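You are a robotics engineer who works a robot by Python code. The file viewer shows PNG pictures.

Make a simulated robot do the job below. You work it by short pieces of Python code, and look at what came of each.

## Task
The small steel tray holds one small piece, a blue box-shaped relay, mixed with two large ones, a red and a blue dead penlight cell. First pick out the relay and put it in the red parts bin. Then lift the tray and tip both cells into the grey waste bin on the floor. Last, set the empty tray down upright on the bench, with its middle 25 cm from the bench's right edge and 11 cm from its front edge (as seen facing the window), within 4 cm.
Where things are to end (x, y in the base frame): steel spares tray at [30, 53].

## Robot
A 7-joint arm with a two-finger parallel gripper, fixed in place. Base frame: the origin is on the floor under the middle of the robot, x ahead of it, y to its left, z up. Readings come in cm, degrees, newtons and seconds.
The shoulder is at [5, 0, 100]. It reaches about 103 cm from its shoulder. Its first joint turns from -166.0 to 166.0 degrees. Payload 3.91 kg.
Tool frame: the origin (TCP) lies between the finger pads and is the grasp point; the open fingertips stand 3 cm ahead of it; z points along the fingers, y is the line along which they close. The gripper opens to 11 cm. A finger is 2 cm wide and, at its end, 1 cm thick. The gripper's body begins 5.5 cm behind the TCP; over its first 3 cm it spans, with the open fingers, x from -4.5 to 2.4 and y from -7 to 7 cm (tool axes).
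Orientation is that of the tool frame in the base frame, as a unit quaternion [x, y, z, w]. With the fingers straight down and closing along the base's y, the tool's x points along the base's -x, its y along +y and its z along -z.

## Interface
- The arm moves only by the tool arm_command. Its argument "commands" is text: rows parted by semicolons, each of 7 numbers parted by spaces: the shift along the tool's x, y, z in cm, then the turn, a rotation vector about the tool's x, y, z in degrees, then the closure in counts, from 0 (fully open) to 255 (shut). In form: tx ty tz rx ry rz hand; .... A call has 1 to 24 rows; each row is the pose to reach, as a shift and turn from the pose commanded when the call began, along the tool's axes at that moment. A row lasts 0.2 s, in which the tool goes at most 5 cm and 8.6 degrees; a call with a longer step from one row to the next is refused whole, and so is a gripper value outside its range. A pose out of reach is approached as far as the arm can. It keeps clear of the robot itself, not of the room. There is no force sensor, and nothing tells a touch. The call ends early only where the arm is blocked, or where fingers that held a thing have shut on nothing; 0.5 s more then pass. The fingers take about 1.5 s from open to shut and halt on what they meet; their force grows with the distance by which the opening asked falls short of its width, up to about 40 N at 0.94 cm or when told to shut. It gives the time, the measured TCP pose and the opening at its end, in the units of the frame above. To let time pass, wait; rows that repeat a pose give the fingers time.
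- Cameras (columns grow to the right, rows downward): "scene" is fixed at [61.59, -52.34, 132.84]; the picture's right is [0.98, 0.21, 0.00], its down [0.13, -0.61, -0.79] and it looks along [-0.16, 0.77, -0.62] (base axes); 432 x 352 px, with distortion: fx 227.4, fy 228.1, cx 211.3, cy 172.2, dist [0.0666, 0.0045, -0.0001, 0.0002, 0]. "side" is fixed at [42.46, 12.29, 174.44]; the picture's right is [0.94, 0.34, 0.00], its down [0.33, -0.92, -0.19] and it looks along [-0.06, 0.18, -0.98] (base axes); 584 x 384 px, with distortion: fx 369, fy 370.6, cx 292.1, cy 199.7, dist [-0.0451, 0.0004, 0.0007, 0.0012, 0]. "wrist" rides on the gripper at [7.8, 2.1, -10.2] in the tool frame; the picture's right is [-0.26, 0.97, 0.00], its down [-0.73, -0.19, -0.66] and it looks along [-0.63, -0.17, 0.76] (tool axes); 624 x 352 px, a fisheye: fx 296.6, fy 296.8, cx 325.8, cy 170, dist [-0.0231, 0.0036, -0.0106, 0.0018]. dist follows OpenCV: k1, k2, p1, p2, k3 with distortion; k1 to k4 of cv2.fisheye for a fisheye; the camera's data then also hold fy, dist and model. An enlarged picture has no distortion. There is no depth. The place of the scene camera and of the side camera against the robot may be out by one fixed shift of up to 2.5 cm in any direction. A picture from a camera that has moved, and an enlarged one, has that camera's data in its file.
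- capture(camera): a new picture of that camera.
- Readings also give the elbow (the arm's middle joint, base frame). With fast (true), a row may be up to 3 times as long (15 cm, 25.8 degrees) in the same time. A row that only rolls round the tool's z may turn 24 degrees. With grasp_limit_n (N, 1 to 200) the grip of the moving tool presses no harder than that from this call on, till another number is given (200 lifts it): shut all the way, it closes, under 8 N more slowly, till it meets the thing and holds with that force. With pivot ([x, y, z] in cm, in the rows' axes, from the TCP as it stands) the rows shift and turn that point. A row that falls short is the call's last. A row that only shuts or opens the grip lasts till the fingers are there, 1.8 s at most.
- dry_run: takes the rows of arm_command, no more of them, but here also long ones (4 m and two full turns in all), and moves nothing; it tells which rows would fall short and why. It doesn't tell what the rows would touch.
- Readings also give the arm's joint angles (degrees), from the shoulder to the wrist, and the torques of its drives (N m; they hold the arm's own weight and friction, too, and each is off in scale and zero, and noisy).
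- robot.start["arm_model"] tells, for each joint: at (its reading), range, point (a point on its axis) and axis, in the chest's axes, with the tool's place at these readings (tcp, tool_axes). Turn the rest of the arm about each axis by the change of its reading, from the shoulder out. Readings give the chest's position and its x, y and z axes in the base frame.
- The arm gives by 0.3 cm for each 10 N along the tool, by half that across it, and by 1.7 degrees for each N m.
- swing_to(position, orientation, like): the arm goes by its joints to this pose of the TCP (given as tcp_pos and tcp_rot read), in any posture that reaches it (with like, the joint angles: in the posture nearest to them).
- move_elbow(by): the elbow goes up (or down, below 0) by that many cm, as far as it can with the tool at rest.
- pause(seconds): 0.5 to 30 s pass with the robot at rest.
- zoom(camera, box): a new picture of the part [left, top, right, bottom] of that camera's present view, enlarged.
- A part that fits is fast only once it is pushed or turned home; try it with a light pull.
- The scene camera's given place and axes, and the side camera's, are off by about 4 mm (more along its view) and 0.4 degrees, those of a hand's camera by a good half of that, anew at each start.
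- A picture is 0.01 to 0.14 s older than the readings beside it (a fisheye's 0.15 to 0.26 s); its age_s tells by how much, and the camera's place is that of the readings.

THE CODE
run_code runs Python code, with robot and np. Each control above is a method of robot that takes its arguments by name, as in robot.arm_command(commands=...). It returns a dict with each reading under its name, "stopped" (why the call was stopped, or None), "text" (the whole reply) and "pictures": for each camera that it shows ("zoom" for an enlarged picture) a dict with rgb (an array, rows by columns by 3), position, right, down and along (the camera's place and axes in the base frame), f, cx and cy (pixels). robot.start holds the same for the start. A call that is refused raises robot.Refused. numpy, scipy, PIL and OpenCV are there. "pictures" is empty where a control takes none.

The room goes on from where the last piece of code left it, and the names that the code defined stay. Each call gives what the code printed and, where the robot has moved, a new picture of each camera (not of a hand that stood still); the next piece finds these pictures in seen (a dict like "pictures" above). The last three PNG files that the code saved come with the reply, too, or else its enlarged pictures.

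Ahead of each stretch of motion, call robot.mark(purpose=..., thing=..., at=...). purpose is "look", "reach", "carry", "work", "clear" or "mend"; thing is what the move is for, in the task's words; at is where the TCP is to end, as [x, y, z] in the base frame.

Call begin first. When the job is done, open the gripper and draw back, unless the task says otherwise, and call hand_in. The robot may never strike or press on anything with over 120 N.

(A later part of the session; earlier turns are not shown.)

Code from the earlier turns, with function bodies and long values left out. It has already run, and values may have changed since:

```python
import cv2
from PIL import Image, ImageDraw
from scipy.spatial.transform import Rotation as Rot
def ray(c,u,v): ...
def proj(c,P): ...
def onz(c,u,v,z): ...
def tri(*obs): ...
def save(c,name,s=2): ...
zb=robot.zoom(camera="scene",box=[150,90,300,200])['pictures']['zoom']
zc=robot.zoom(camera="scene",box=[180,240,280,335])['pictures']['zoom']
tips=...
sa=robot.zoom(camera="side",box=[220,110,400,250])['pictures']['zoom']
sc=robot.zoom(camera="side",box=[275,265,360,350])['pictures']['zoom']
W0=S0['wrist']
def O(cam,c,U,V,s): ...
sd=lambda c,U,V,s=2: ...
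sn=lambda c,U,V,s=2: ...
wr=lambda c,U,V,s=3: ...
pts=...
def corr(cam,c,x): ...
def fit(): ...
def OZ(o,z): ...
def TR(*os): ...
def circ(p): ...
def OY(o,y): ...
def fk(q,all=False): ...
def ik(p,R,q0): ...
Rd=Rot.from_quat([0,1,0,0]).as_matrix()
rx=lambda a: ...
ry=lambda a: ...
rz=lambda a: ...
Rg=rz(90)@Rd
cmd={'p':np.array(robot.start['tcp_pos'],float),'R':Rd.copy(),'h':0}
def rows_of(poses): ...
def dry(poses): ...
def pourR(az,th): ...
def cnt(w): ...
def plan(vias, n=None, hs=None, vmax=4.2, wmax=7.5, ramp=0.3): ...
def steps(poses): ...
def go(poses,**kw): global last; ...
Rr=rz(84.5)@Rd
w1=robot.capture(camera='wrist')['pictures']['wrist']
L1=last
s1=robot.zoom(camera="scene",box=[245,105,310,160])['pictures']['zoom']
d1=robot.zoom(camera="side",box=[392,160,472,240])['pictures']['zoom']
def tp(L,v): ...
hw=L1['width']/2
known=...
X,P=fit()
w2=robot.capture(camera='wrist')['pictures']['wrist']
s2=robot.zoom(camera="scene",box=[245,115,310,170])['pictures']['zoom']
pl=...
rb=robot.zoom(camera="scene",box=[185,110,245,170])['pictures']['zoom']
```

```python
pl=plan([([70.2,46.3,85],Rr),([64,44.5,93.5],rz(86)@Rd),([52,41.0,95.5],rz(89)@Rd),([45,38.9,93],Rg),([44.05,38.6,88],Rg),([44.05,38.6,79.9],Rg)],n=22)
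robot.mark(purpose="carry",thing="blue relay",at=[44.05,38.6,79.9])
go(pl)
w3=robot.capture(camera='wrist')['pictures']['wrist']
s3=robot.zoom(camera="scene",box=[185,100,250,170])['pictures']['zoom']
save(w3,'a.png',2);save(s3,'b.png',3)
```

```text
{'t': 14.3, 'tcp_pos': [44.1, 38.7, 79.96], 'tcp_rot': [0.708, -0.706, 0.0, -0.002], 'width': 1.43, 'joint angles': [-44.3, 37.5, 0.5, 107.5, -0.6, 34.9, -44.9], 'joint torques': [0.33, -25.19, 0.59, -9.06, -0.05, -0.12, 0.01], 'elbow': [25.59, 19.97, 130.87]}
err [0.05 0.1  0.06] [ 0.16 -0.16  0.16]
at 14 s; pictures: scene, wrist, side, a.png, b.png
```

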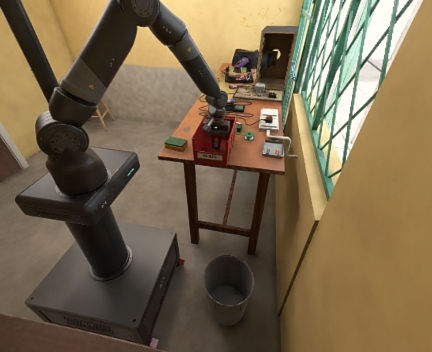

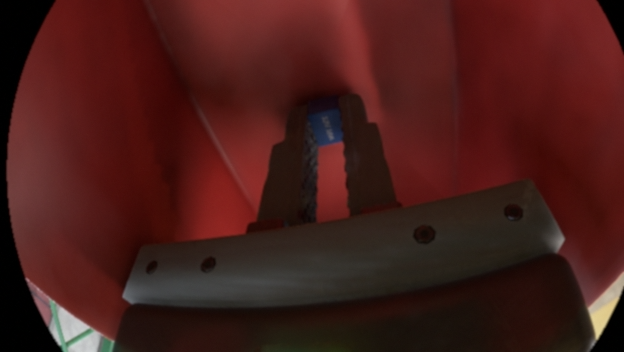

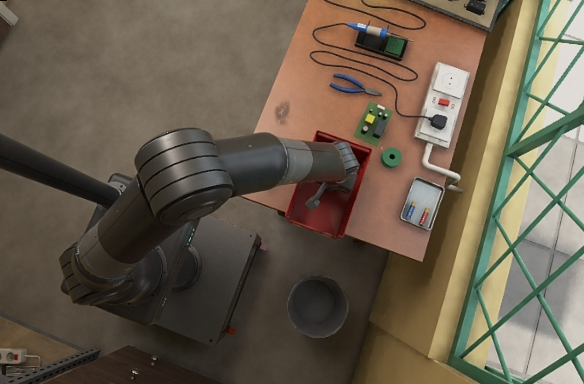

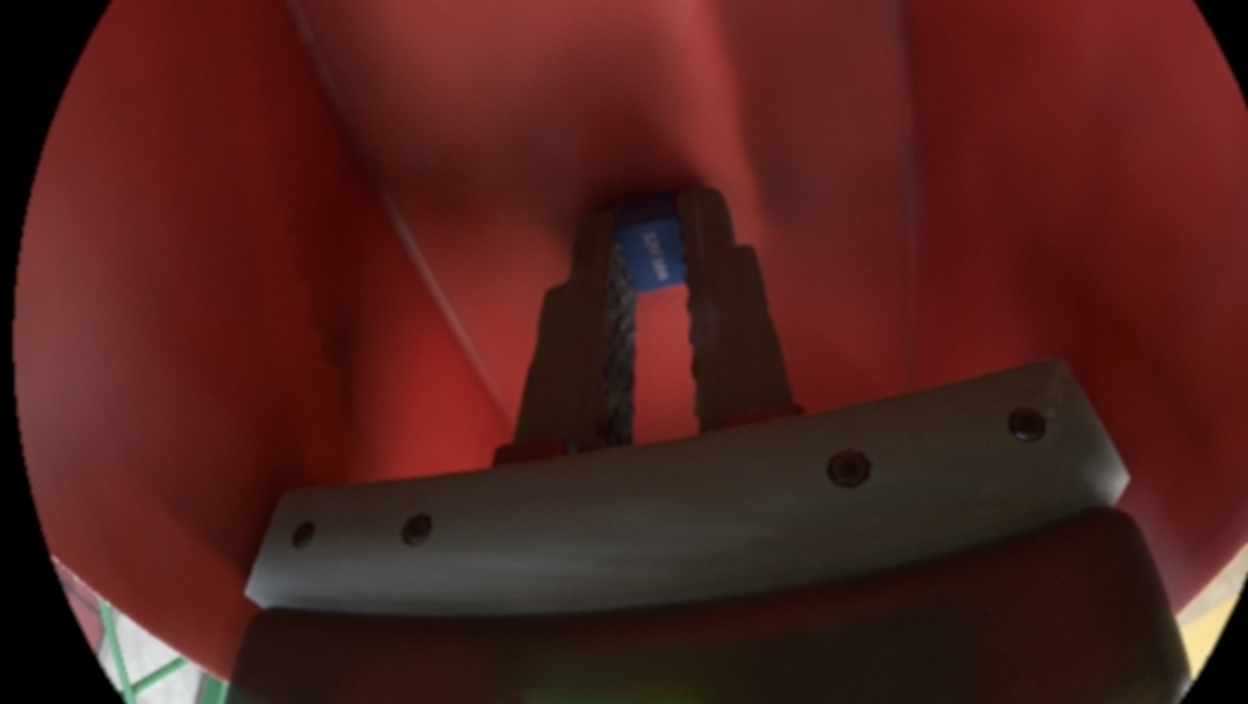

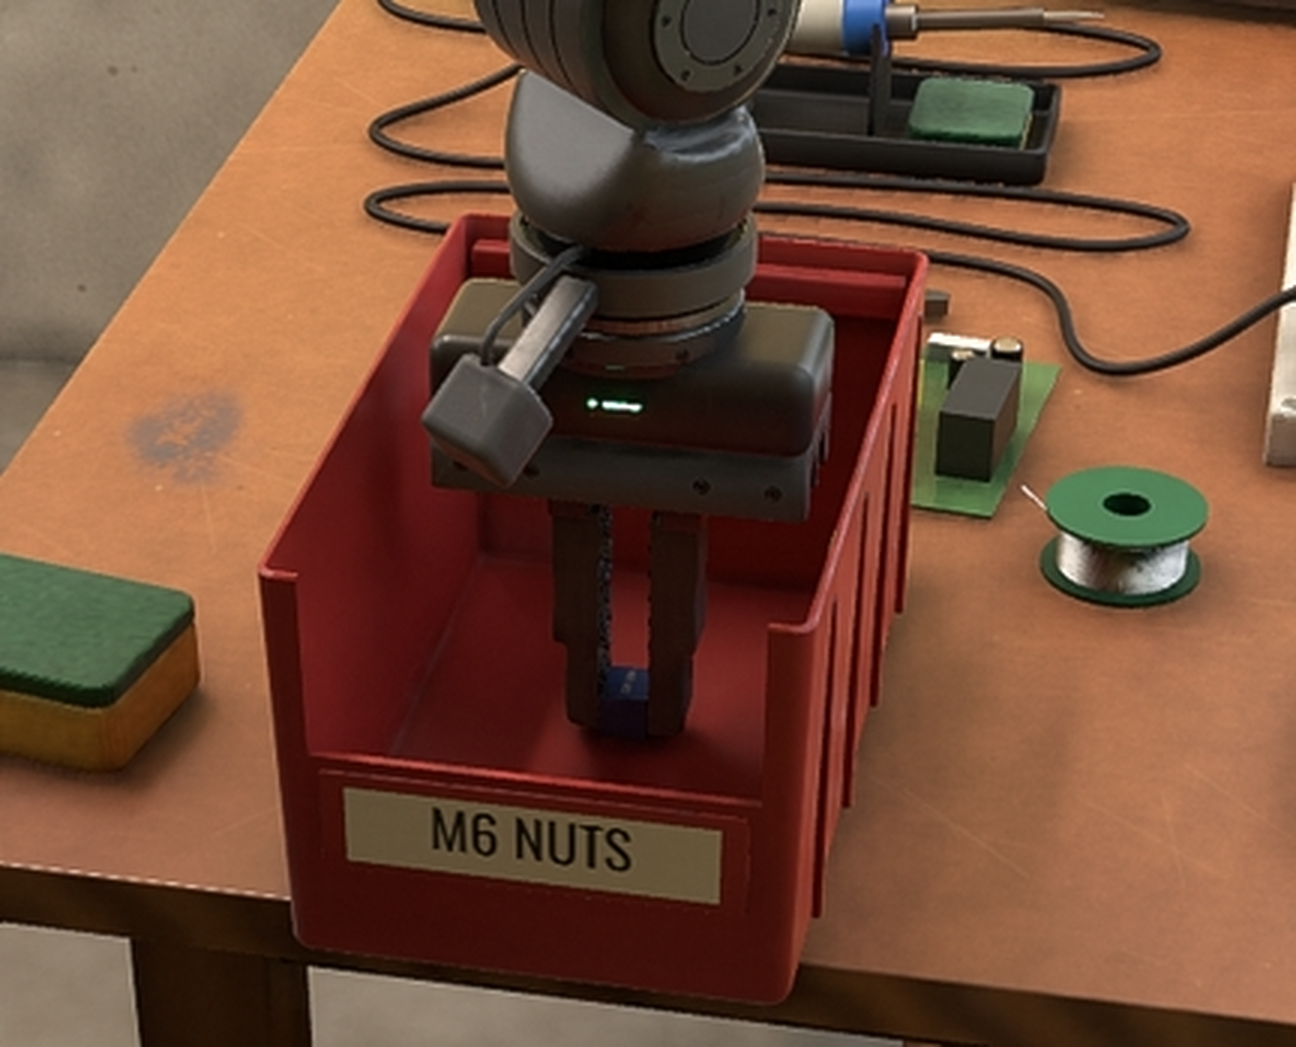

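```python
d3=robot.zoom(camera="side",box=[392,168,456,232])['pictures']['zoom']
# top-down view at rim height
def ortho(cam,c,z,x0,x1,y0,y1,s=50,grid=1):
    xs=np.arange(x0,x1,1/s);ys=np.arange(y1,y0,-1/s);gx,gy=np.meshgrid(xs,ys)
    uv=proj(corr(cam,c,X),np.c_[gx.ravel(),gy.ravel(),np.full(gx.size,z)]).reshape(*gx.shape,2).astype(np.float32)
    im=Image.fromarray(cv2.remap(np.array(c['rgb']).astype(np.uint8),uv[...,0],uv[...,1],cv2.INTER_CUBIC));dr=ImageDraw.Draw(im,'RGBA')
    for x in np.arange(x0,x1,grid):dr.line([((x-x0)*s,0),((x-x0)*s,im.height)],fill=(255,255,0,70));dr.text(((x-x0)*s+2,2),str(x))
    for y in np.arange(y0,y1,grid):dr.line([(0,(y1-y)*s),(im.width,(y1-y)*s)],fill=(255,255,0,70));dr.text((2,(y1-y)*s-11),str(y))
    return im
ortho('side',d3,77.75,63,78,34,53).save('a.png')
LIP=np.array([5.3,4.5,1.5]);BIN=np.array([57.0,4.8])
def pour(az,th,zl,off=2.5):
    R=pourR(az,th);l=np.r_[BIN+off*np.array([np.cos(np.radians(az)),np.sin(np.radians(az))]),zl]
    return l-R@LIP,R
for az in (0,15,30,45):
  for zl in (36,38,40,42):
    print(az,zl,dry([([44,38,96],Rg,255),([70,45,90],Rg,255),([62,15,85],pourR(az/2,0),255)]+[pour(az,t,zl)+(255,) for t in (0,30,60,80,90,100,105,110,115)])[:150])
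print(circ([OZ(sd(sc,*p),27) for p in [(310,375),(586,89),(862,375),(586,660)]]),circ([OZ(sn(zc,*p),27) for p in [(227,300),(415,114),(614,305),(425,490)]]))
```

```text
0 36 would fall short: row 10, 11, 12 (row 10: joint 2 at its end (1 is at the shoulder); short by 0.4 cm and 5.0 degrees; no clear posture reaches the las
0 38 would fall short: row 11, 12 (row 11: joint 2 at its end (1 is at the shoulder); short by 0.4 cm and 5.0 degrees; no clear posture reaches the last po
0 40 would fall short: row 12 (row 12: joint 2, 6 at its end (1 is at the shoulder); short by 0.5 cm and 5.0 degrees; no clear posture reaches the last pos
0 42 every row is in reach
15 36 would fall short: row 10, 11, 12 (row 10: joint 2 at its end (1 is at the shoulder); short by 0.4 cm and 5.0 degrees; no clear posture reaches the las
15 38 would fall short: row 11, 12 (row 11: joint 2, 6 at its end (1 is at the shoulder); short by 0.5 cm and 5.0 degrees; no clear posture reaches the last
15 40 would fall short: row 12 (row 12: joint 2, 6 at its end (1 is at the shoulder); short by 0.8 cm and 6.0 degrees; no clear posture reaches the last pos
15 42 would fall short: row 12 (row 12: joint 2, 6 at its end (1 is at the shoulder); short by 0.4 cm and 4.0 degrees; no clear posture reaches the last pos
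30 36 would fall short: row 10, 11, 12 (row 10: joint 2 at its end (1 is at the shoulder); short by 0.4 cm and 5.0 degrees; no clear posture reaches the las
30 38 would fall short: row 11, 12 (row 11: joint 2 at its end (1 is at the shoulder); short by 0.4 cm and 5.0 degrees; no clear posture reaches the last po
30 40 would fall short: row 12 (row 12: joint 2, 6 at its end (1 is at the shoulder); short by 0.5 cm and 5.0 degrees; no clear posture reaches the last pos
30 42 every row is in reach
45 36 would fall short: row 10, 11, 12 (row 10: joint 2 at its end (1 is at the shoulder); short by 0.4 cm and 5.0 degrees; no clear posture reaches the las
45 38 would fall short: row 11, 12 (row 11: joint 2 at its end (1 is at the shoulder); short by 0.4 cm and 5.0 degrees; no clear posture reaches the last po
45 40 would fall short: row 12 (row 12: joint 2, 6 at its end (1 is at the shoulder); short by 0.4 cm and 4.0 degrees; no clear posture reaches the last pos
45 42 every row is in reach
(array([57.1 ,  4.55]), np.float64(11.980625047510314)) (array([57.2 ,  4.45]), np.float64(11.94664659380969))
at 14 s; pictures: scene, wrist, side, a.png
```

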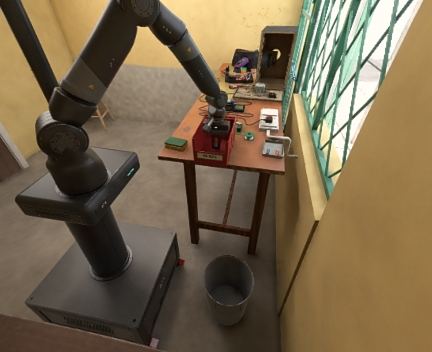

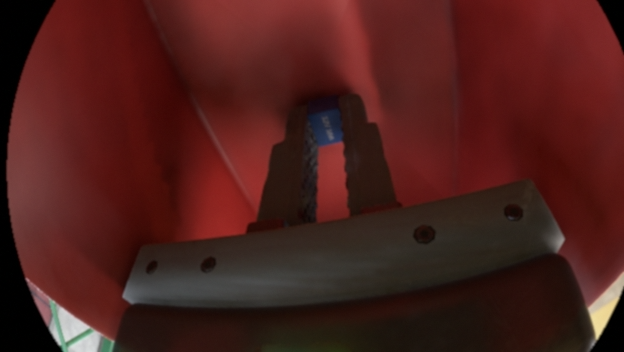

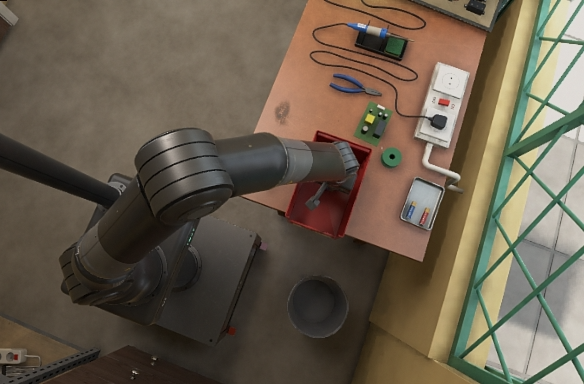

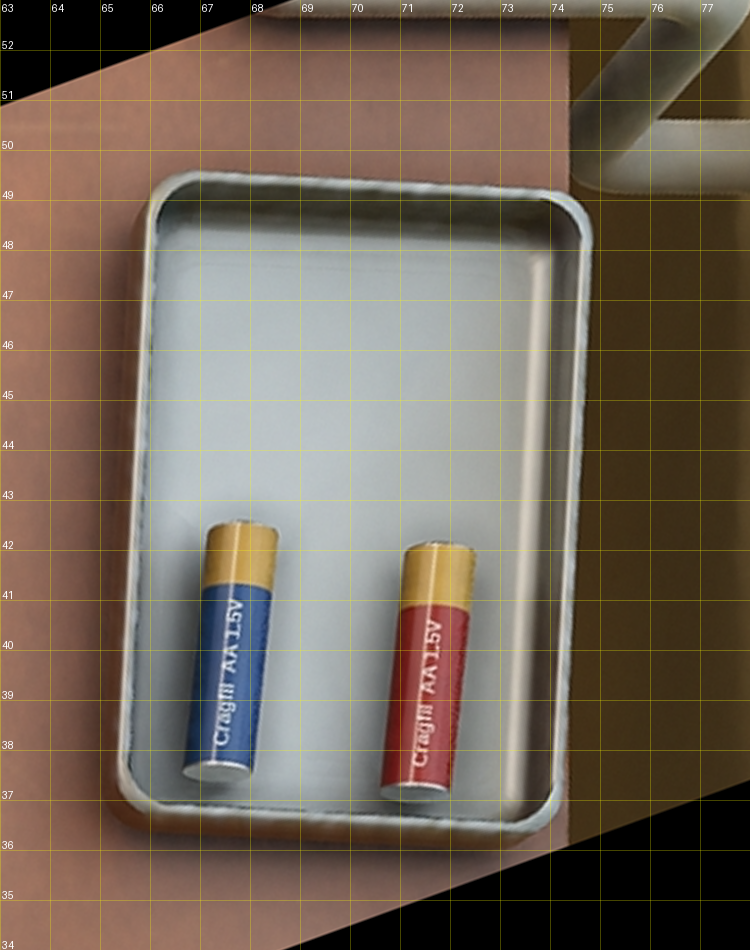

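```python
Rt=rz(87)@Rd
robot.mark(purpose="clear",thing="blue relay",at=[44.05,38.6,92])
h=cnt(3.6)
p0=(cmd['p'].copy(),cmd['R'],h)
hh=cmd['h'];cmd['h']=h
pl=plan([([44.05,38.6,88],Rg),([45,38.8,93],Rg),([52,40.6,95.3],rz(89.5)@Rd),([64,43.7,92.5],rz(88)@Rd),([70.0,45.1,85.5],Rt),([70.18,45.15,79.35],Rt)],n=23,hs=[h,h*.7,0,0,0,0])
cmd['h']=hh
print(steps(pl))
k=8
print(pl[k-1][0])
go([p0]+pl[:k]) if False else None
ok=go([p0])
robot.mark(purpose="reach",thing="steel tray",at=[70.18,45.15,79.35])
if ok: go(pl)
w4=robot.capture(camera='wrist')['pictures']['wrist']
s4=robot.zoom(camera="scene",box=[245,115,310,170])['pictures']['zoom']
r4=robot.zoom(camera="scene",box=[185,110,245,170])['pictures']['zoom']
save(w4,'a.png',2);save(s4,'b.png',3);save(r4,'c.png',2)
```

```text
(23, np.float64(3.5433801181773696), np.float64(0.35901354413902237))
[45.27 38.86 93.31]
{'t': 15.2, 'tcp_pos': [44.12, 38.7, 79.97], 'tcp_rot': [0.708, -0.706, 0.0, -0.002], 'width': 3.53, 'joint angles': [-44.3, 37.5, 0.5, 107.5, -0.6, 34.9, -44.9], 'joint torques': [-0.04, -25.47, 0.88, -8.95, 0.01, -0.05, -0.01], 'elbow': [25.59, 19.97, 130.87]}
err [0.07 0.1  0.07] [ 0.16 -0.16  0.16]
{'t': 20.3, 'tcp_pos': [70.2, 45.27, 79.4], 'tcp_rot': [-0.689, 0.725, -0.001, 0.0], 'width': 10.97, 'joint angles': [-34.6, 69.6, 0.5, 42.0, -0.6, 68.5, -52.1], 'joint torques': [0.21, -36.92, 0.86, -12.92, 0.0, -0.11, -0.01], 'elbow': [38.36, 23.19, 110.84]}
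err [0.02 0.12 0.05] [-0.08 -0.08  0.08]
at 20 s; pictures: scene, wrist, side, a.png, b.png, c.png
```

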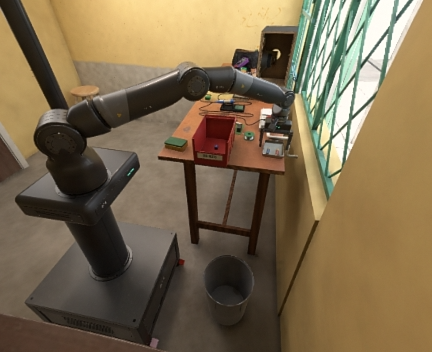

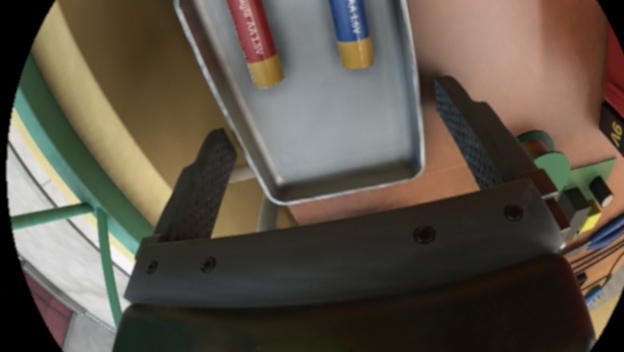

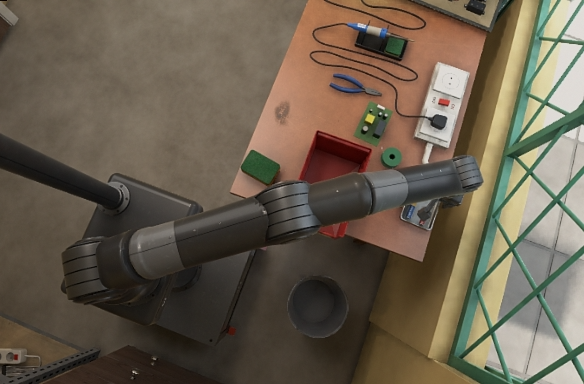

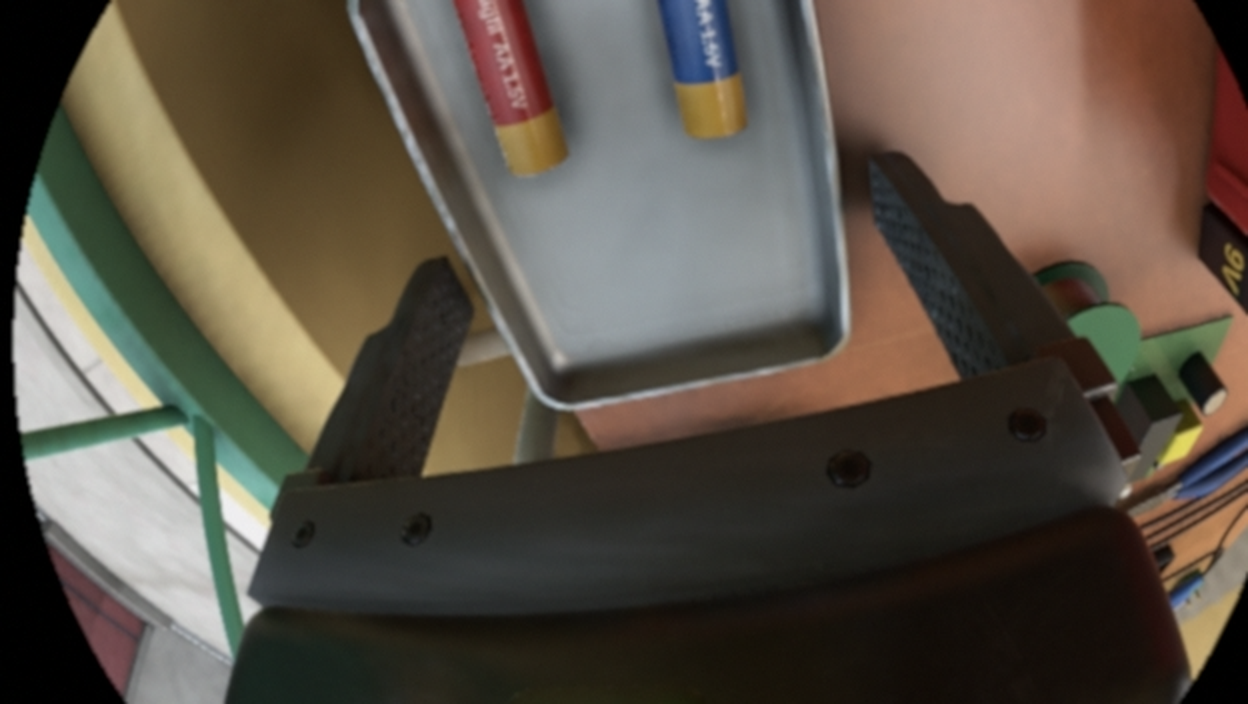

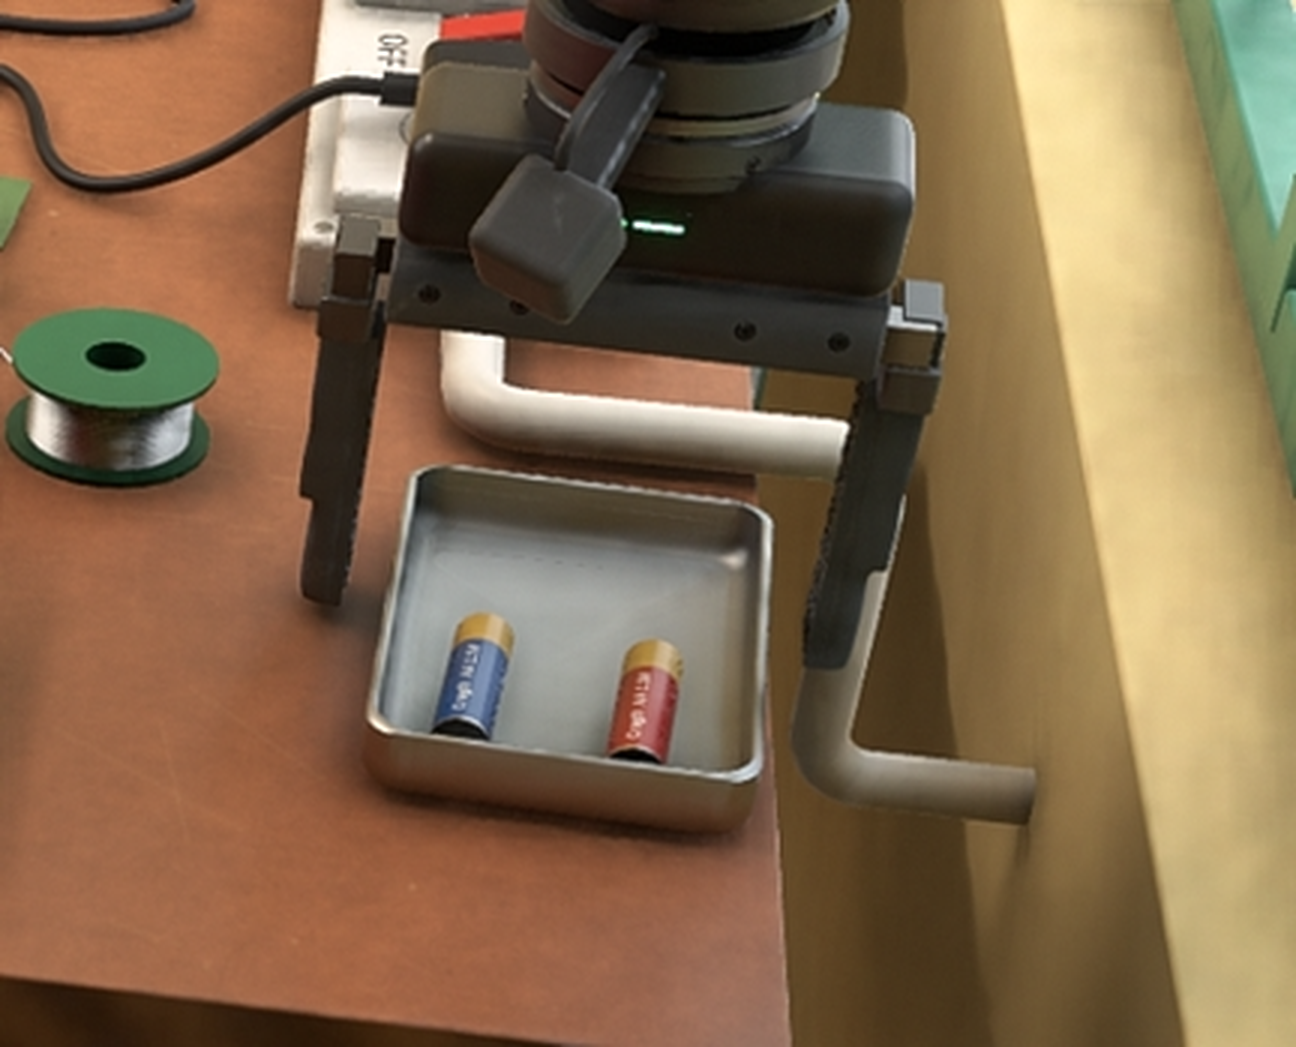

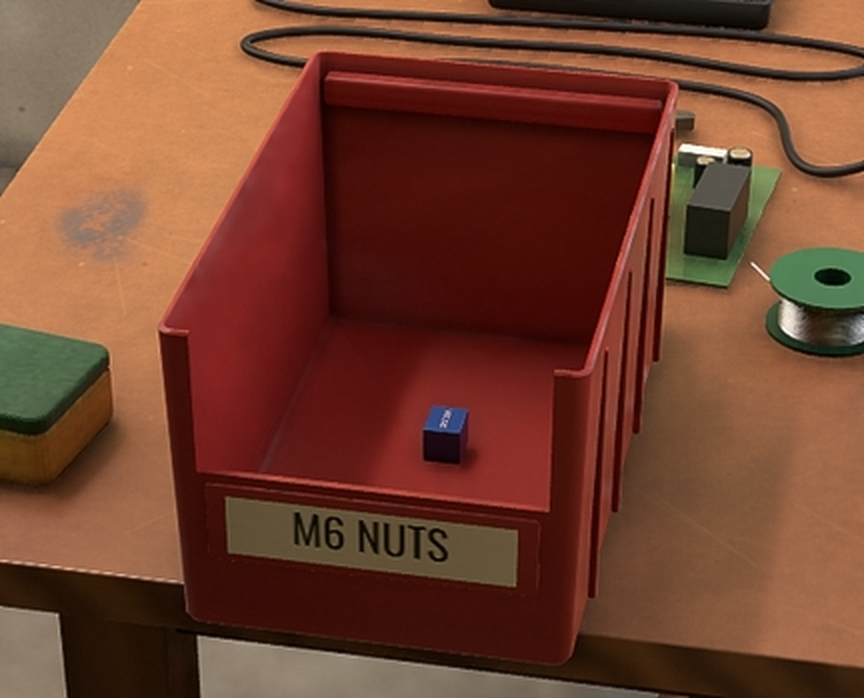

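```python
ok=go([(cmd['p'].copy(),Rt,255)],grasp_limit_n=40)
w5=robot.capture(camera='wrist')['pictures']['wrist'];L5=last
if ok and 8.4<last['width']<9.4:
    robot.mark(purpose="carry",thing="steel tray with both cells",at=[62,11,42])
    go(plan([([70.1,44.9,82],Rt),([69.4,42,84.5],Rt)],n=6))
w6=robot.capture(camera='wrist')['pictures']['wrist']
s6=robot.zoom(camera="scene",box=[245,110,310,165])['pictures']['zoom']
save(w5,'a.png',2);save(w6,'b.png',2);save(s6,'c.png',2)
```

```text
{'t': 21.5, 'tcp_pos': [70.13, 45.25, 79.34], 'tcp_rot': [-0.689, 0.725, -0.001, 0.0], 'width': 8.91, 'joint angles': [-34.6, 69.6, 0.5, 41.8, -0.6, 68.6, -52.1], 'joint torques': [0.06, -36.1, 0.93, -12.47, 0.06, -0.18, -0.01], 'elbow': [38.36, 23.19, 110.84]}
err [-0.05  0.1  -0.01] [-0.08 -0.08  0.08]
{'t': 23.2, 'tcp_pos': [69.57, 42.01, 84.62], 'tcp_rot': [-0.689, 0.725, -0.001, 0.0], 'width': 8.91, 'joint angles': [-33.7, 60.8, -1.3, 52.1, 1.2, 67.2, -54.5], 'joint torques': [-0.24, -35.92, 0.37, -13.59, -0.05, 0.06, 0.02], 'elbow': [37.17, 21.18, 116.95]}
err [0.17 0.01 0.12] [-0.08 -0.08  0.08]
at 23 s; pictures: scene, wrist, side, a.png, b.png, c.png
```

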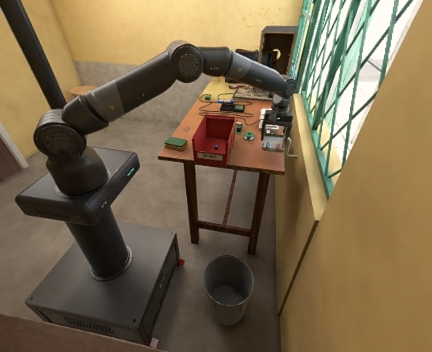

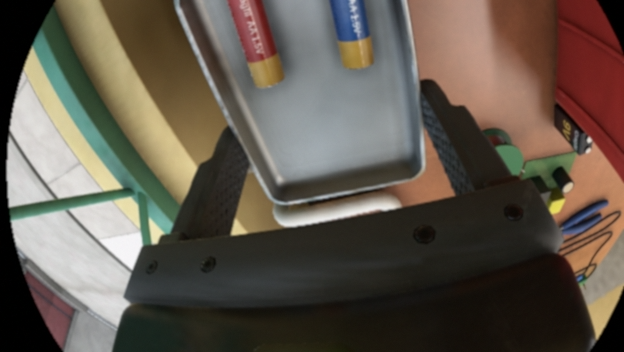

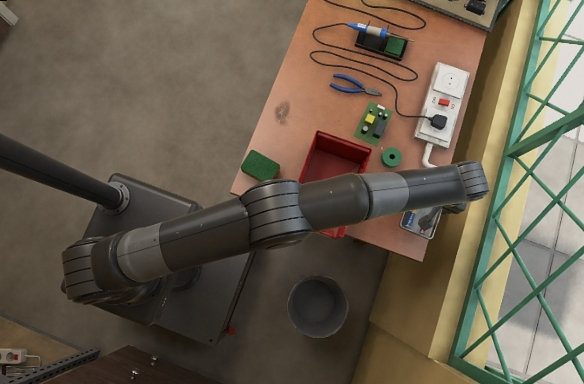

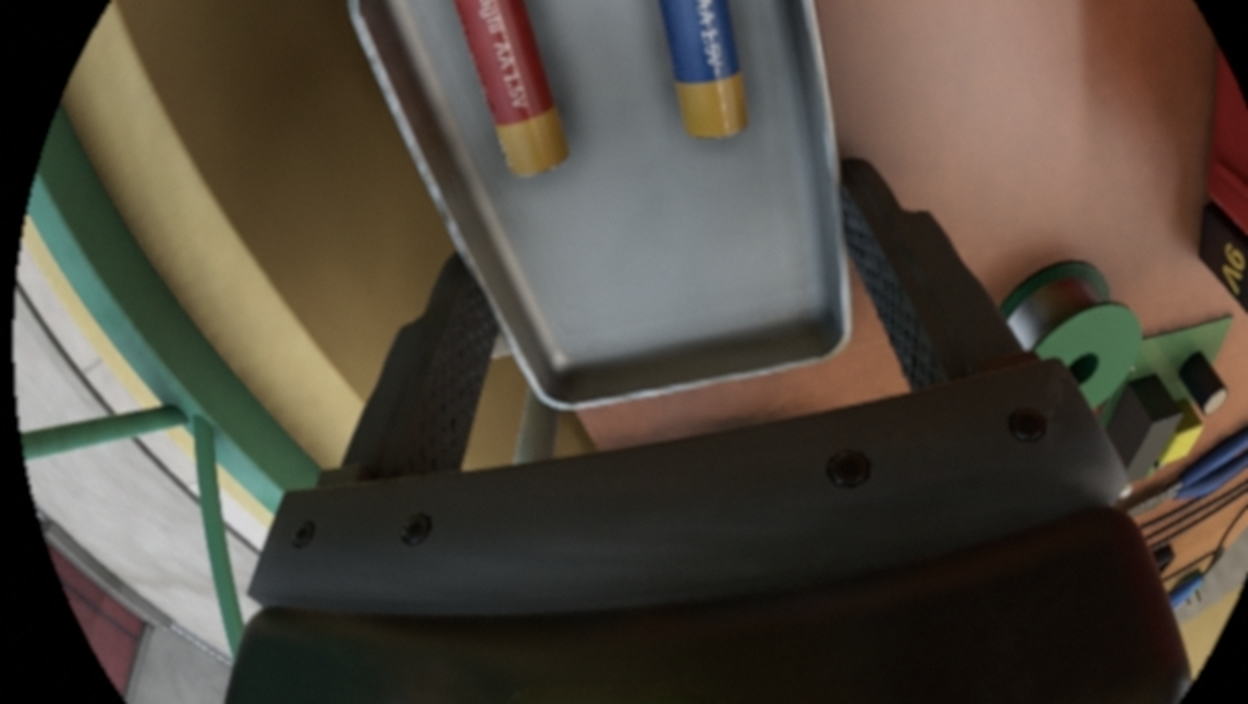

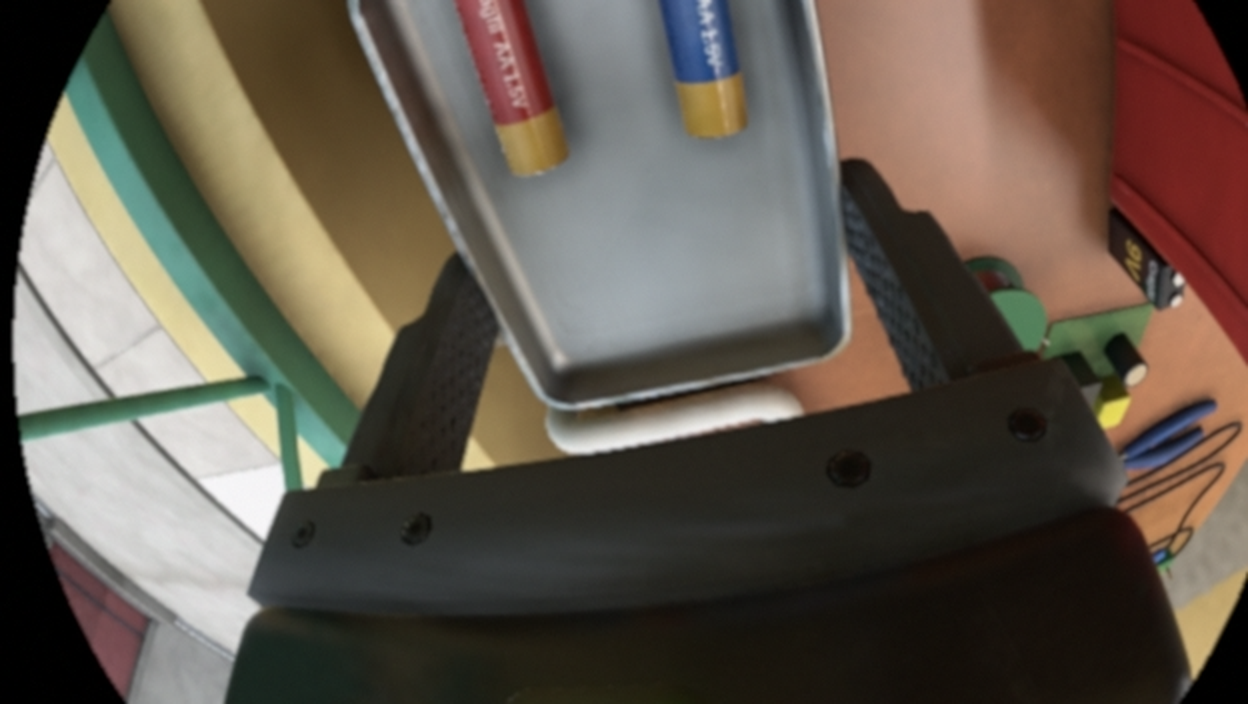

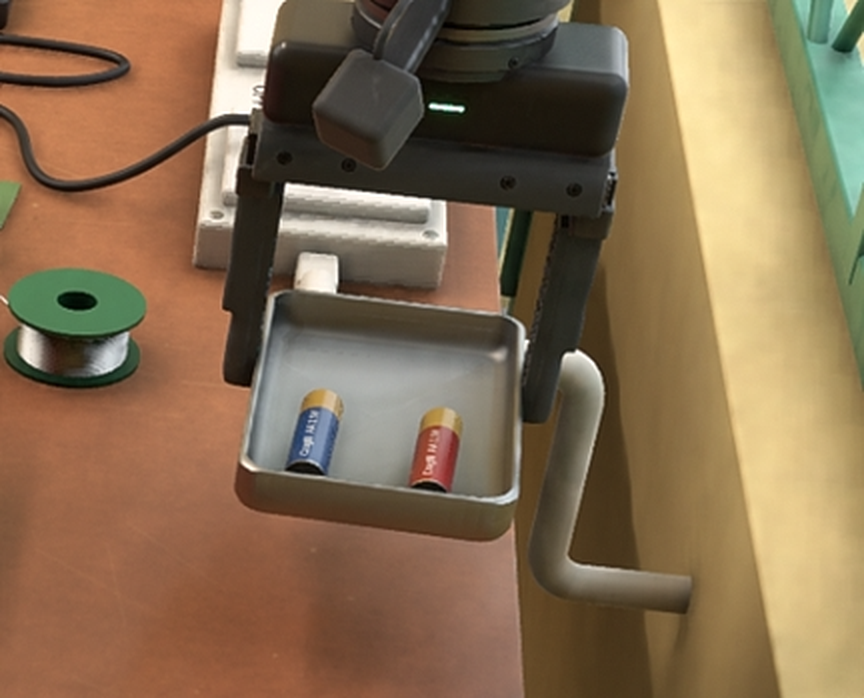

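```python
BIN=np.array([57.15,4.5])
sched=[(11,0,38),(11,15,37),(12,30,36.5),(16,50,36),(21,70,36),(26,90,36.5),(28,100,38.3),(29,107,40.2)]
PV=[pour(a,t,z,3.0) for a,t,z in sched]
print(PV[0][0])
plA=plan([([67,26,85],rz(91)@Rd),([64.8,14.5,79.5],rz(95)@Rd),([63.7,11.5,64],rz(99)@Rd),PV[0]],n=24,vmax=4.6,ramp=.27)
print(steps(plA),dry(plA))
sv=dict(cmd);cmd.update(p=PV[0][0],R=PV[0][1])
plB=plan(PV[1:],n=20);print(steps(plB));cmd.update(sv)
print(dry([plA[7],plA[11],plA[15],plA[-1]]+plB))
q=np.array(last['joint angles'])
for p,R,h in plA+plB:
    q,e=ik(p,R,q);ps=fk(q,True)[2];print(p.round(1),q.round(0),round(e,2),ps[3].round(0),ps[5].round(0))
```

```text
[63.5  11.13 39.5 ]
(24, np.float64(4.550586948739417), np.float64(1.225778441953179)) every row is in reach
(20, np.float64(1.0810154707952637), np.float64(7.77945913071775))
every row is in reach
[69.4 41.8 84.5] [-34.  61.  -1.  53.   1.  67. -55.] 0.0 [ 37.  21. 117.] [ 69.  42. 105.]
[69.3 41.  84.6] [-33.  60.  -1.  54.   1.  66. -55.] 0.0 [ 37.  21. 118.] [ 69.  41. 105.]
[69.1 39.6 84.7] [-32.  58.  -1.  58.   1.  64. -56.] 0.0 [ 37.  20. 119.] [ 69.  40. 105.]
[68.8 37.4 84.8] [-31.  55.  -1.  63.   1.  62. -58.] 0.0 [ 37.  19. 121.] [ 69.  37. 105.]
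[68.3 34.4 84.9] [-29.  53.  -1.  68.   1.  59. -61.] 0.0 [ 36.  17. 122.] [ 68.  34. 105.]
[67.8 30.9 85. ] [-27.  50.  -1.  74.   1.  56. -64.] 0.0 [ 36.  15. 124.] [ 68.  31. 105.]
[67.2 27.2 85. ] [-24.  47.  -1.  79.   1.  54. -67.] 0.0 [ 35.  13. 126.] [ 67.  27. 105.]
[66.5 23.3 84.6] [-21.  45.  -0.  84.   0.  51. -71.] 0.0 [ 35.  11. 127.] [ 67.  23. 105.]
[65.8 19.1 83.1] [-18.  43.  -0.  89.   0.  47. -76.] 0.0 [ 35.   9. 128.] [ 66.  19. 104.]
[65.1 15.6 80.9] [-14.  44.   0.  93.  -0.  43. -79.] 0.0 [ 36.   8. 128.] [ 65.  16. 101.]
[64.6 14.  78.4] [-13.  45.   1.  95.  -1.  40. -82.] 0.0 [ 37.   7. 127.] [65. 14. 99.]
[64.3 12.9 74.9] [-12.  48.   1.  96.  -1.  36. -83.] 0.0 [ 38.   7. 125.] [64. 13. 95.]
[64.  12.1 70.7] [-11.  52.   1.  96.  -2.  32. -85.] 0.0 [ 40.   7. 123.] [64. 12. 91.]
[63.8 11.6 66.3] [-10.  57.   1.  95.  -2.  29. -86.] 0.0 [ 42.   7. 120.] [64. 12. 87.]
[63.7 11.5 62.3] [-10.  61.   1.  93.  -2.  26. -86.] 0.0 [ 43.   7. 117.] [64. 11. 83.]
[63.6 11.4 58.4] [-10.  66.   1.  90.  -3.  24. -86.] 0.0 [ 44.   7. 114.] [64. 11. 79.]
[63.6 11.3 54.4] [-10.  70.   1.  87.  -3.  22. -87.] 0.0 [ 45.   7. 110.] [64. 11. 75.]
[63.5 11.2 50.5] [-10.  75.   1.  84.  -3.  21. -87.] 0.0 [ 46.   7. 107.] [64. 11. 71.]
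[63.5 11.2 47. ] [-10.  80.   1.  80.  -3.  20. -87.] 0.0 [ 46.   7. 104.] [64. 11. 67.]
[63.5 11.1 44. ] [-10.  84.   1.  76.  -3.  20. -87.] 0.0 [ 46.   7. 101.] [64. 11. 65.]
[63.5 11.1 41.8] [-10.  87.   1.  73.  -3.  20. -88.] 0.0 [46.  7. 99.] [64. 11. 62.]
[63.5 11.1 40.4] [-10.  89.   1.  71.  -3.  20. -88.] 0.0 [46.  7. 97.] [63. 11. 61.]
[63.5 11.1 39.7] [-10.  90.   1.  70.  -3.  20. -88.] 0.0 [46.  7. 96.] [63. 11. 60.]
[63.5 11.1 39.5] [-10.  90.   1.  70.  -3.  20. -88.] 0.0 [46.  7. 96.] [64. 11. 60.]
[63.5 11.1 39.5] [-10.  90.   1.  70.  -3.  20. -88.] 0.0 [46.  7. 96.] [63. 11. 60.]
[63.5 11.1 39.5] [-10.  90.   1.  71.  -3.  17. -88.] 0.0 [46.  7. 96.] [63. 11. 60.]
[63.4 11.1 39.5] [-10.  89.   1.  74.  -3.  12. -87.] 0.0 [46.  7. 97.] [62. 11. 60.]
[63.2 11.1 39.6] [-11.  88.   0.  78.  -3.   5. -87.] 0.0 [46.  8. 98.] [60. 10. 60.]
[62.9 11.  39.6] [-11.  88.  -0.  82.  -3.  -5. -87.] 0.0 [46.  8. 98.] [57. 10. 59.]
[62.5 11.  39.8] [-11.  88.  -1.  86.  -3. -17. -87.] 0.0 [46.  8. 98.] [55.  9. 59.]
[62.  11.  40.1] [-12.  88.  -1.  90.  -3. -29. -88.] 0.0 [46.  8. 97.] [52.  9. 58.]
[61.3 10.9 40.2] [-11.  90.  -1.  92.  -4. -41. -88.] 0.0 [46.  8. 96.] [49.  8. 56.]
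[60.6 10.9 40.4] [-11.  92.  -1.  93.  -5. -52. -89.] 0.0 [46.  8. 95.] [46.  7. 54.]
[59.9 10.9 40.5] [-11.  95.  -2.  94.  -7. -63. -89.] 0.0 [46.  7. 93.] [44.  6. 53.]
[59.1 10.7 40.6] [-10.  98.  -2.  93.  -9. -73. -89.] 0.0 [45.  7. 90.] [42.  5. 50.]
[58.3 10.6 40.7] [ -9. 101.  -3.  91. -11. -82. -90.] 0.0 [45.  6. 88.] [40.  4. 48.]
[57.5 10.4 40.8] [ -9. 105.  -3.  88. -13. -90. -90.] 0.0 [44.  6. 85.] [39.  3. 46.]
[56.7 10.1 40.9] [ -8. 109.  -4.  84. -15. -98. -90.] 0.0 [43.  5. 83.] [38.  2. 43.]
[56.1  9.9 41.1] [  -8.  112.   -5.   80.  -17. -105.  -89.] 0.0 [42.  5. 80.] [38.  1. 41.]
[55.5  9.6 42. ] [  -7.  114.   -5.   77.  -18. -110.  -89.] 0.0 [41.  4. 79.] [37.  0. 39.]
[55.2  9.4 42.9] [  -7.  116.   -5.   76.  -19. -114.  -89.] 0.0 [41.  4. 78.] [38. -0. 39.]
[54.9  9.3 43.6] [  -1.  116.   -1.   75.  -28. -115.  -94.] 0.01 [41.  1. 78.] [38. -0. 38.]
[54.8  9.3 44. ] [   1.  116.    1.   74.  -33. -115.  -97.] 0.01 [41. -1. 78.] [38. -0. 38.]
[54.8  9.3 44.1] [   2.  116.    1.   74.  -34. -115.  -97.] 0.0 [41. -1. 78.] [38. -0. 38.]
at 23 s; pictures: scene, wrist, side
```

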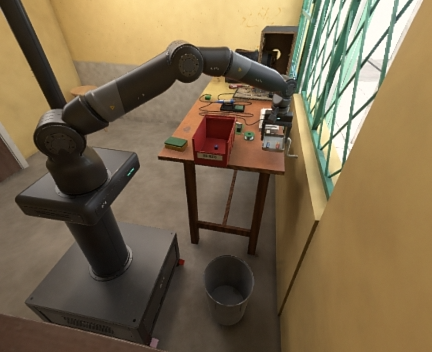

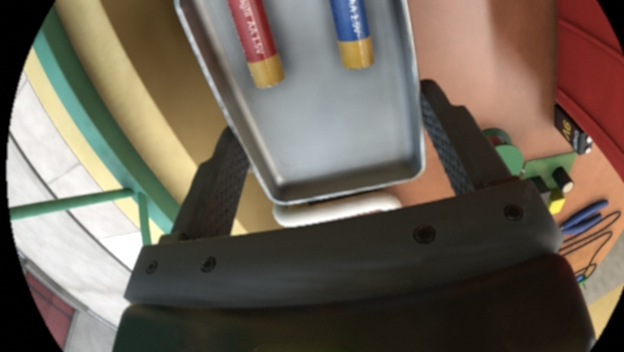

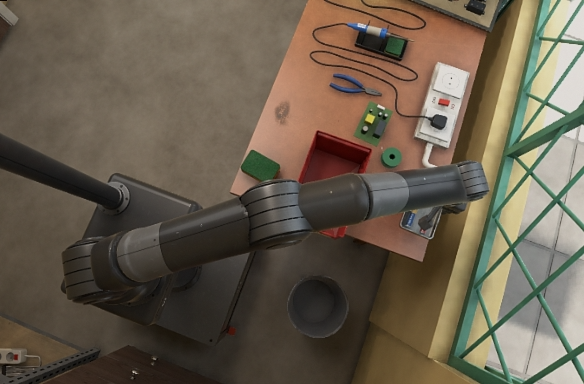

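```python
robot.mark(purpose="carry",thing="steel tray with both cells",at=[float(v) for v in PV[0][0].round(1)])
go(plA)
s7=robot.zoom(camera="scene",box=[175,210,295,330])['pictures']['zoom']
d7=robot.zoom(camera="side",box=[270,240,380,350])['pictures']['zoom']
save(s7,'a.png',2);save(d7,'b.png',2)
```

```text
{'t': 28.3, 'tcp_pos': [63.55, 10.98, 39.7], 'tcp_rot': [0.77, -0.637, 0.0, -0.002], 'width': 8.91, 'joint angles': [-9.7, 89.5, 1.6, 70.4, -4.2, 19.9, -87.2], 'joint torques': [-0.27, -32.53, 1.11, -6.81, -0.01, -0.06, 0.01], 'elbow': [46.45, 7.24, 96.33]}
err [ 0.05 -0.15  0.2 ] [ 0.18 -0.15 -0.2 ]
at 28 s; pictures: scene, wrist, side, a.png, b.png
```

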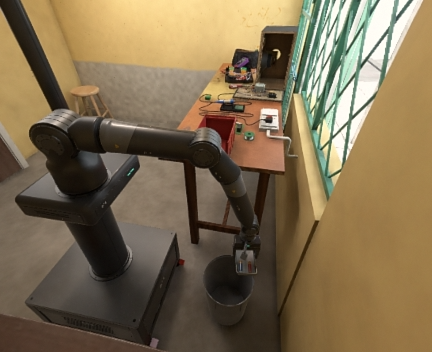

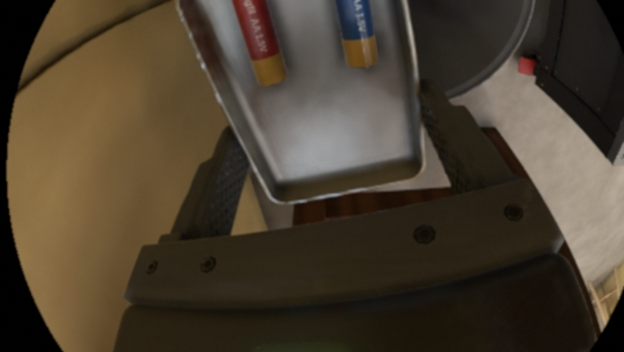

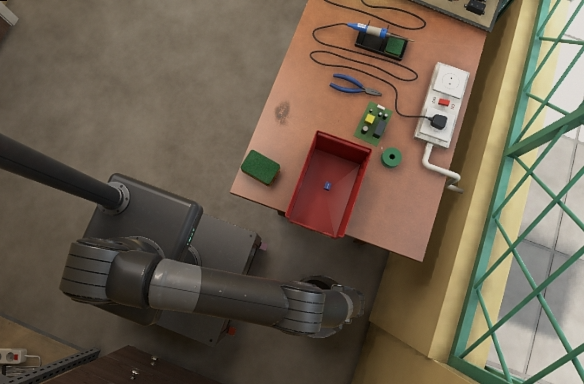

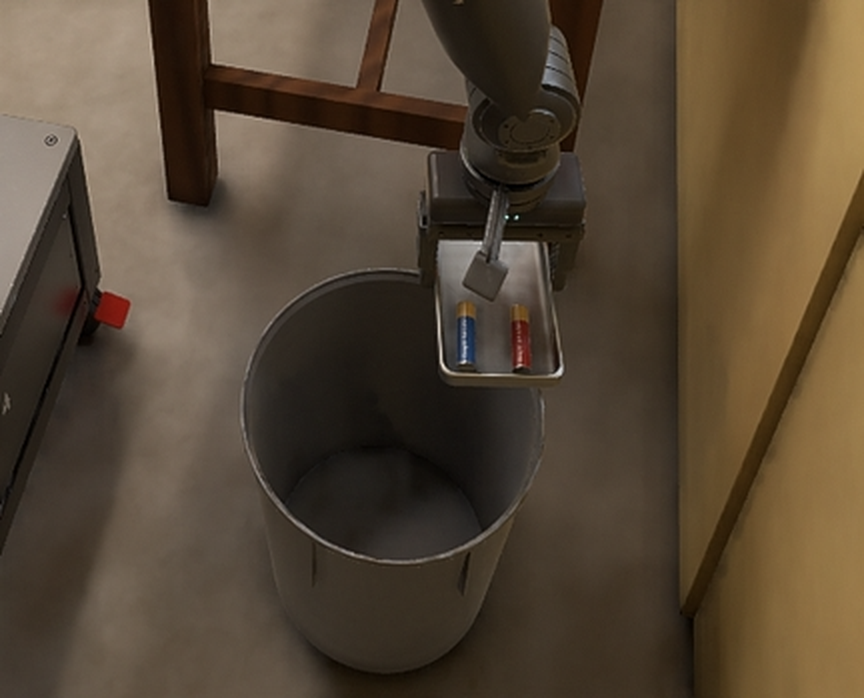

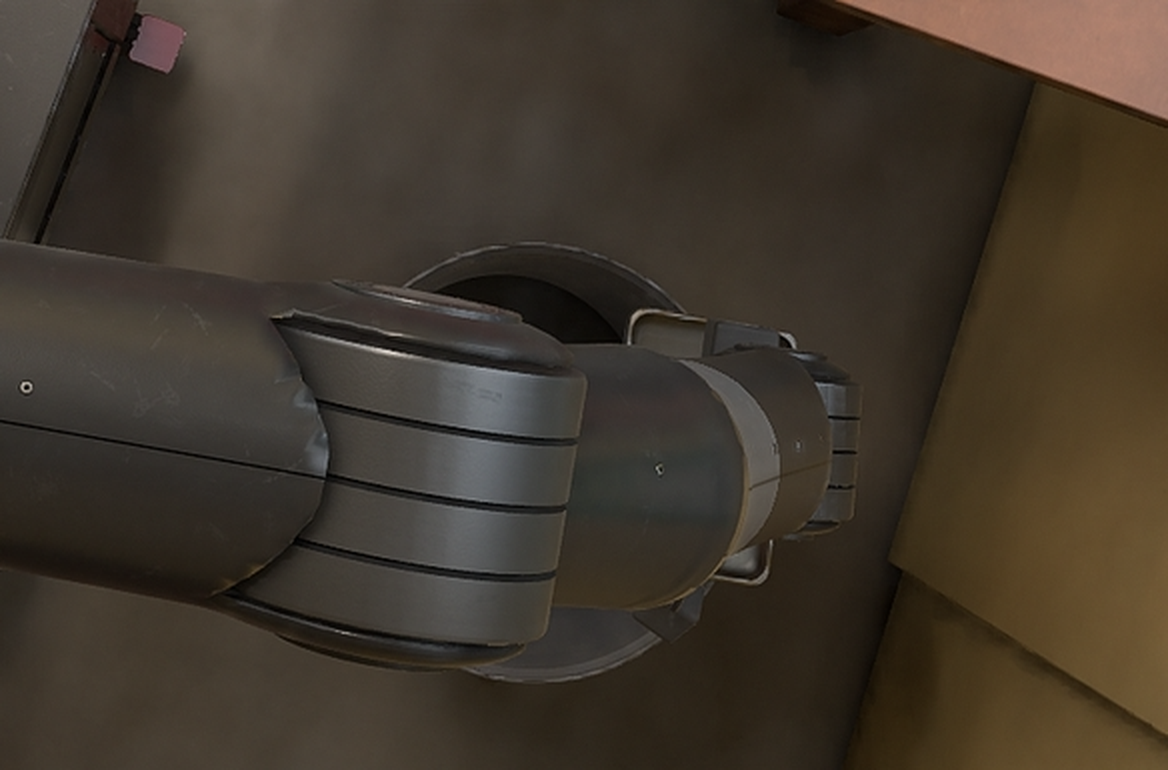

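```python
w7=dict(seen['wrist']);w7['R']=Rot.from_quat(last['tcp_rot']).as_matrix()
rr=[np.linalg.norm(OZ(wr(w7,*p,1),27)[:2]-BIN) for p in [(534,5),(511,56),(450,98)]];print(rr)
assert max(abs(np.array(rr)-12))<1.5
plB=plan(PV[1:],n=21)
print(dry(plB))
robot.mark(purpose="work",thing="steel tray: tip both cells into the grey waste bin",at=[float(v) for v in PV[-1][0].round(1)])
go(plB)
s8=robot.zoom(camera="scene",box=[165,215,285,335])['pictures']['zoom']
d8=robot.zoom(camera="side",box=[270,250,370,350])['pictures']['zoom']
save(s8,'a.png',2);save(d8,'b.png',2)
```

```text
[np.float64(11.877017189796382), np.float64(11.812190387491995), np.float64(11.579689777541168)]
every row is in reach
{'t': 32.7, 'tcp_pos': [54.77, 9.13, 44.12], 'tcp_rot': [-0.513, 0.301, -0.41, 0.691], 'width': 8.91, 'joint angles': [2.2, 115.7, 1.4, 74.9, -34.3, -115.2, -97.6], 'joint torques': [-0.12, -24.65, 1.65, -0.85, -0.15, -1.81, -0.04], 'elbow': [40.96, -1.39, 78.32]}
err [-0.03 -0.13  0.06] [-0.25 -0.11 -0.17]
at 33 s; pictures: scene, wrist, side, a.png, b.png
```

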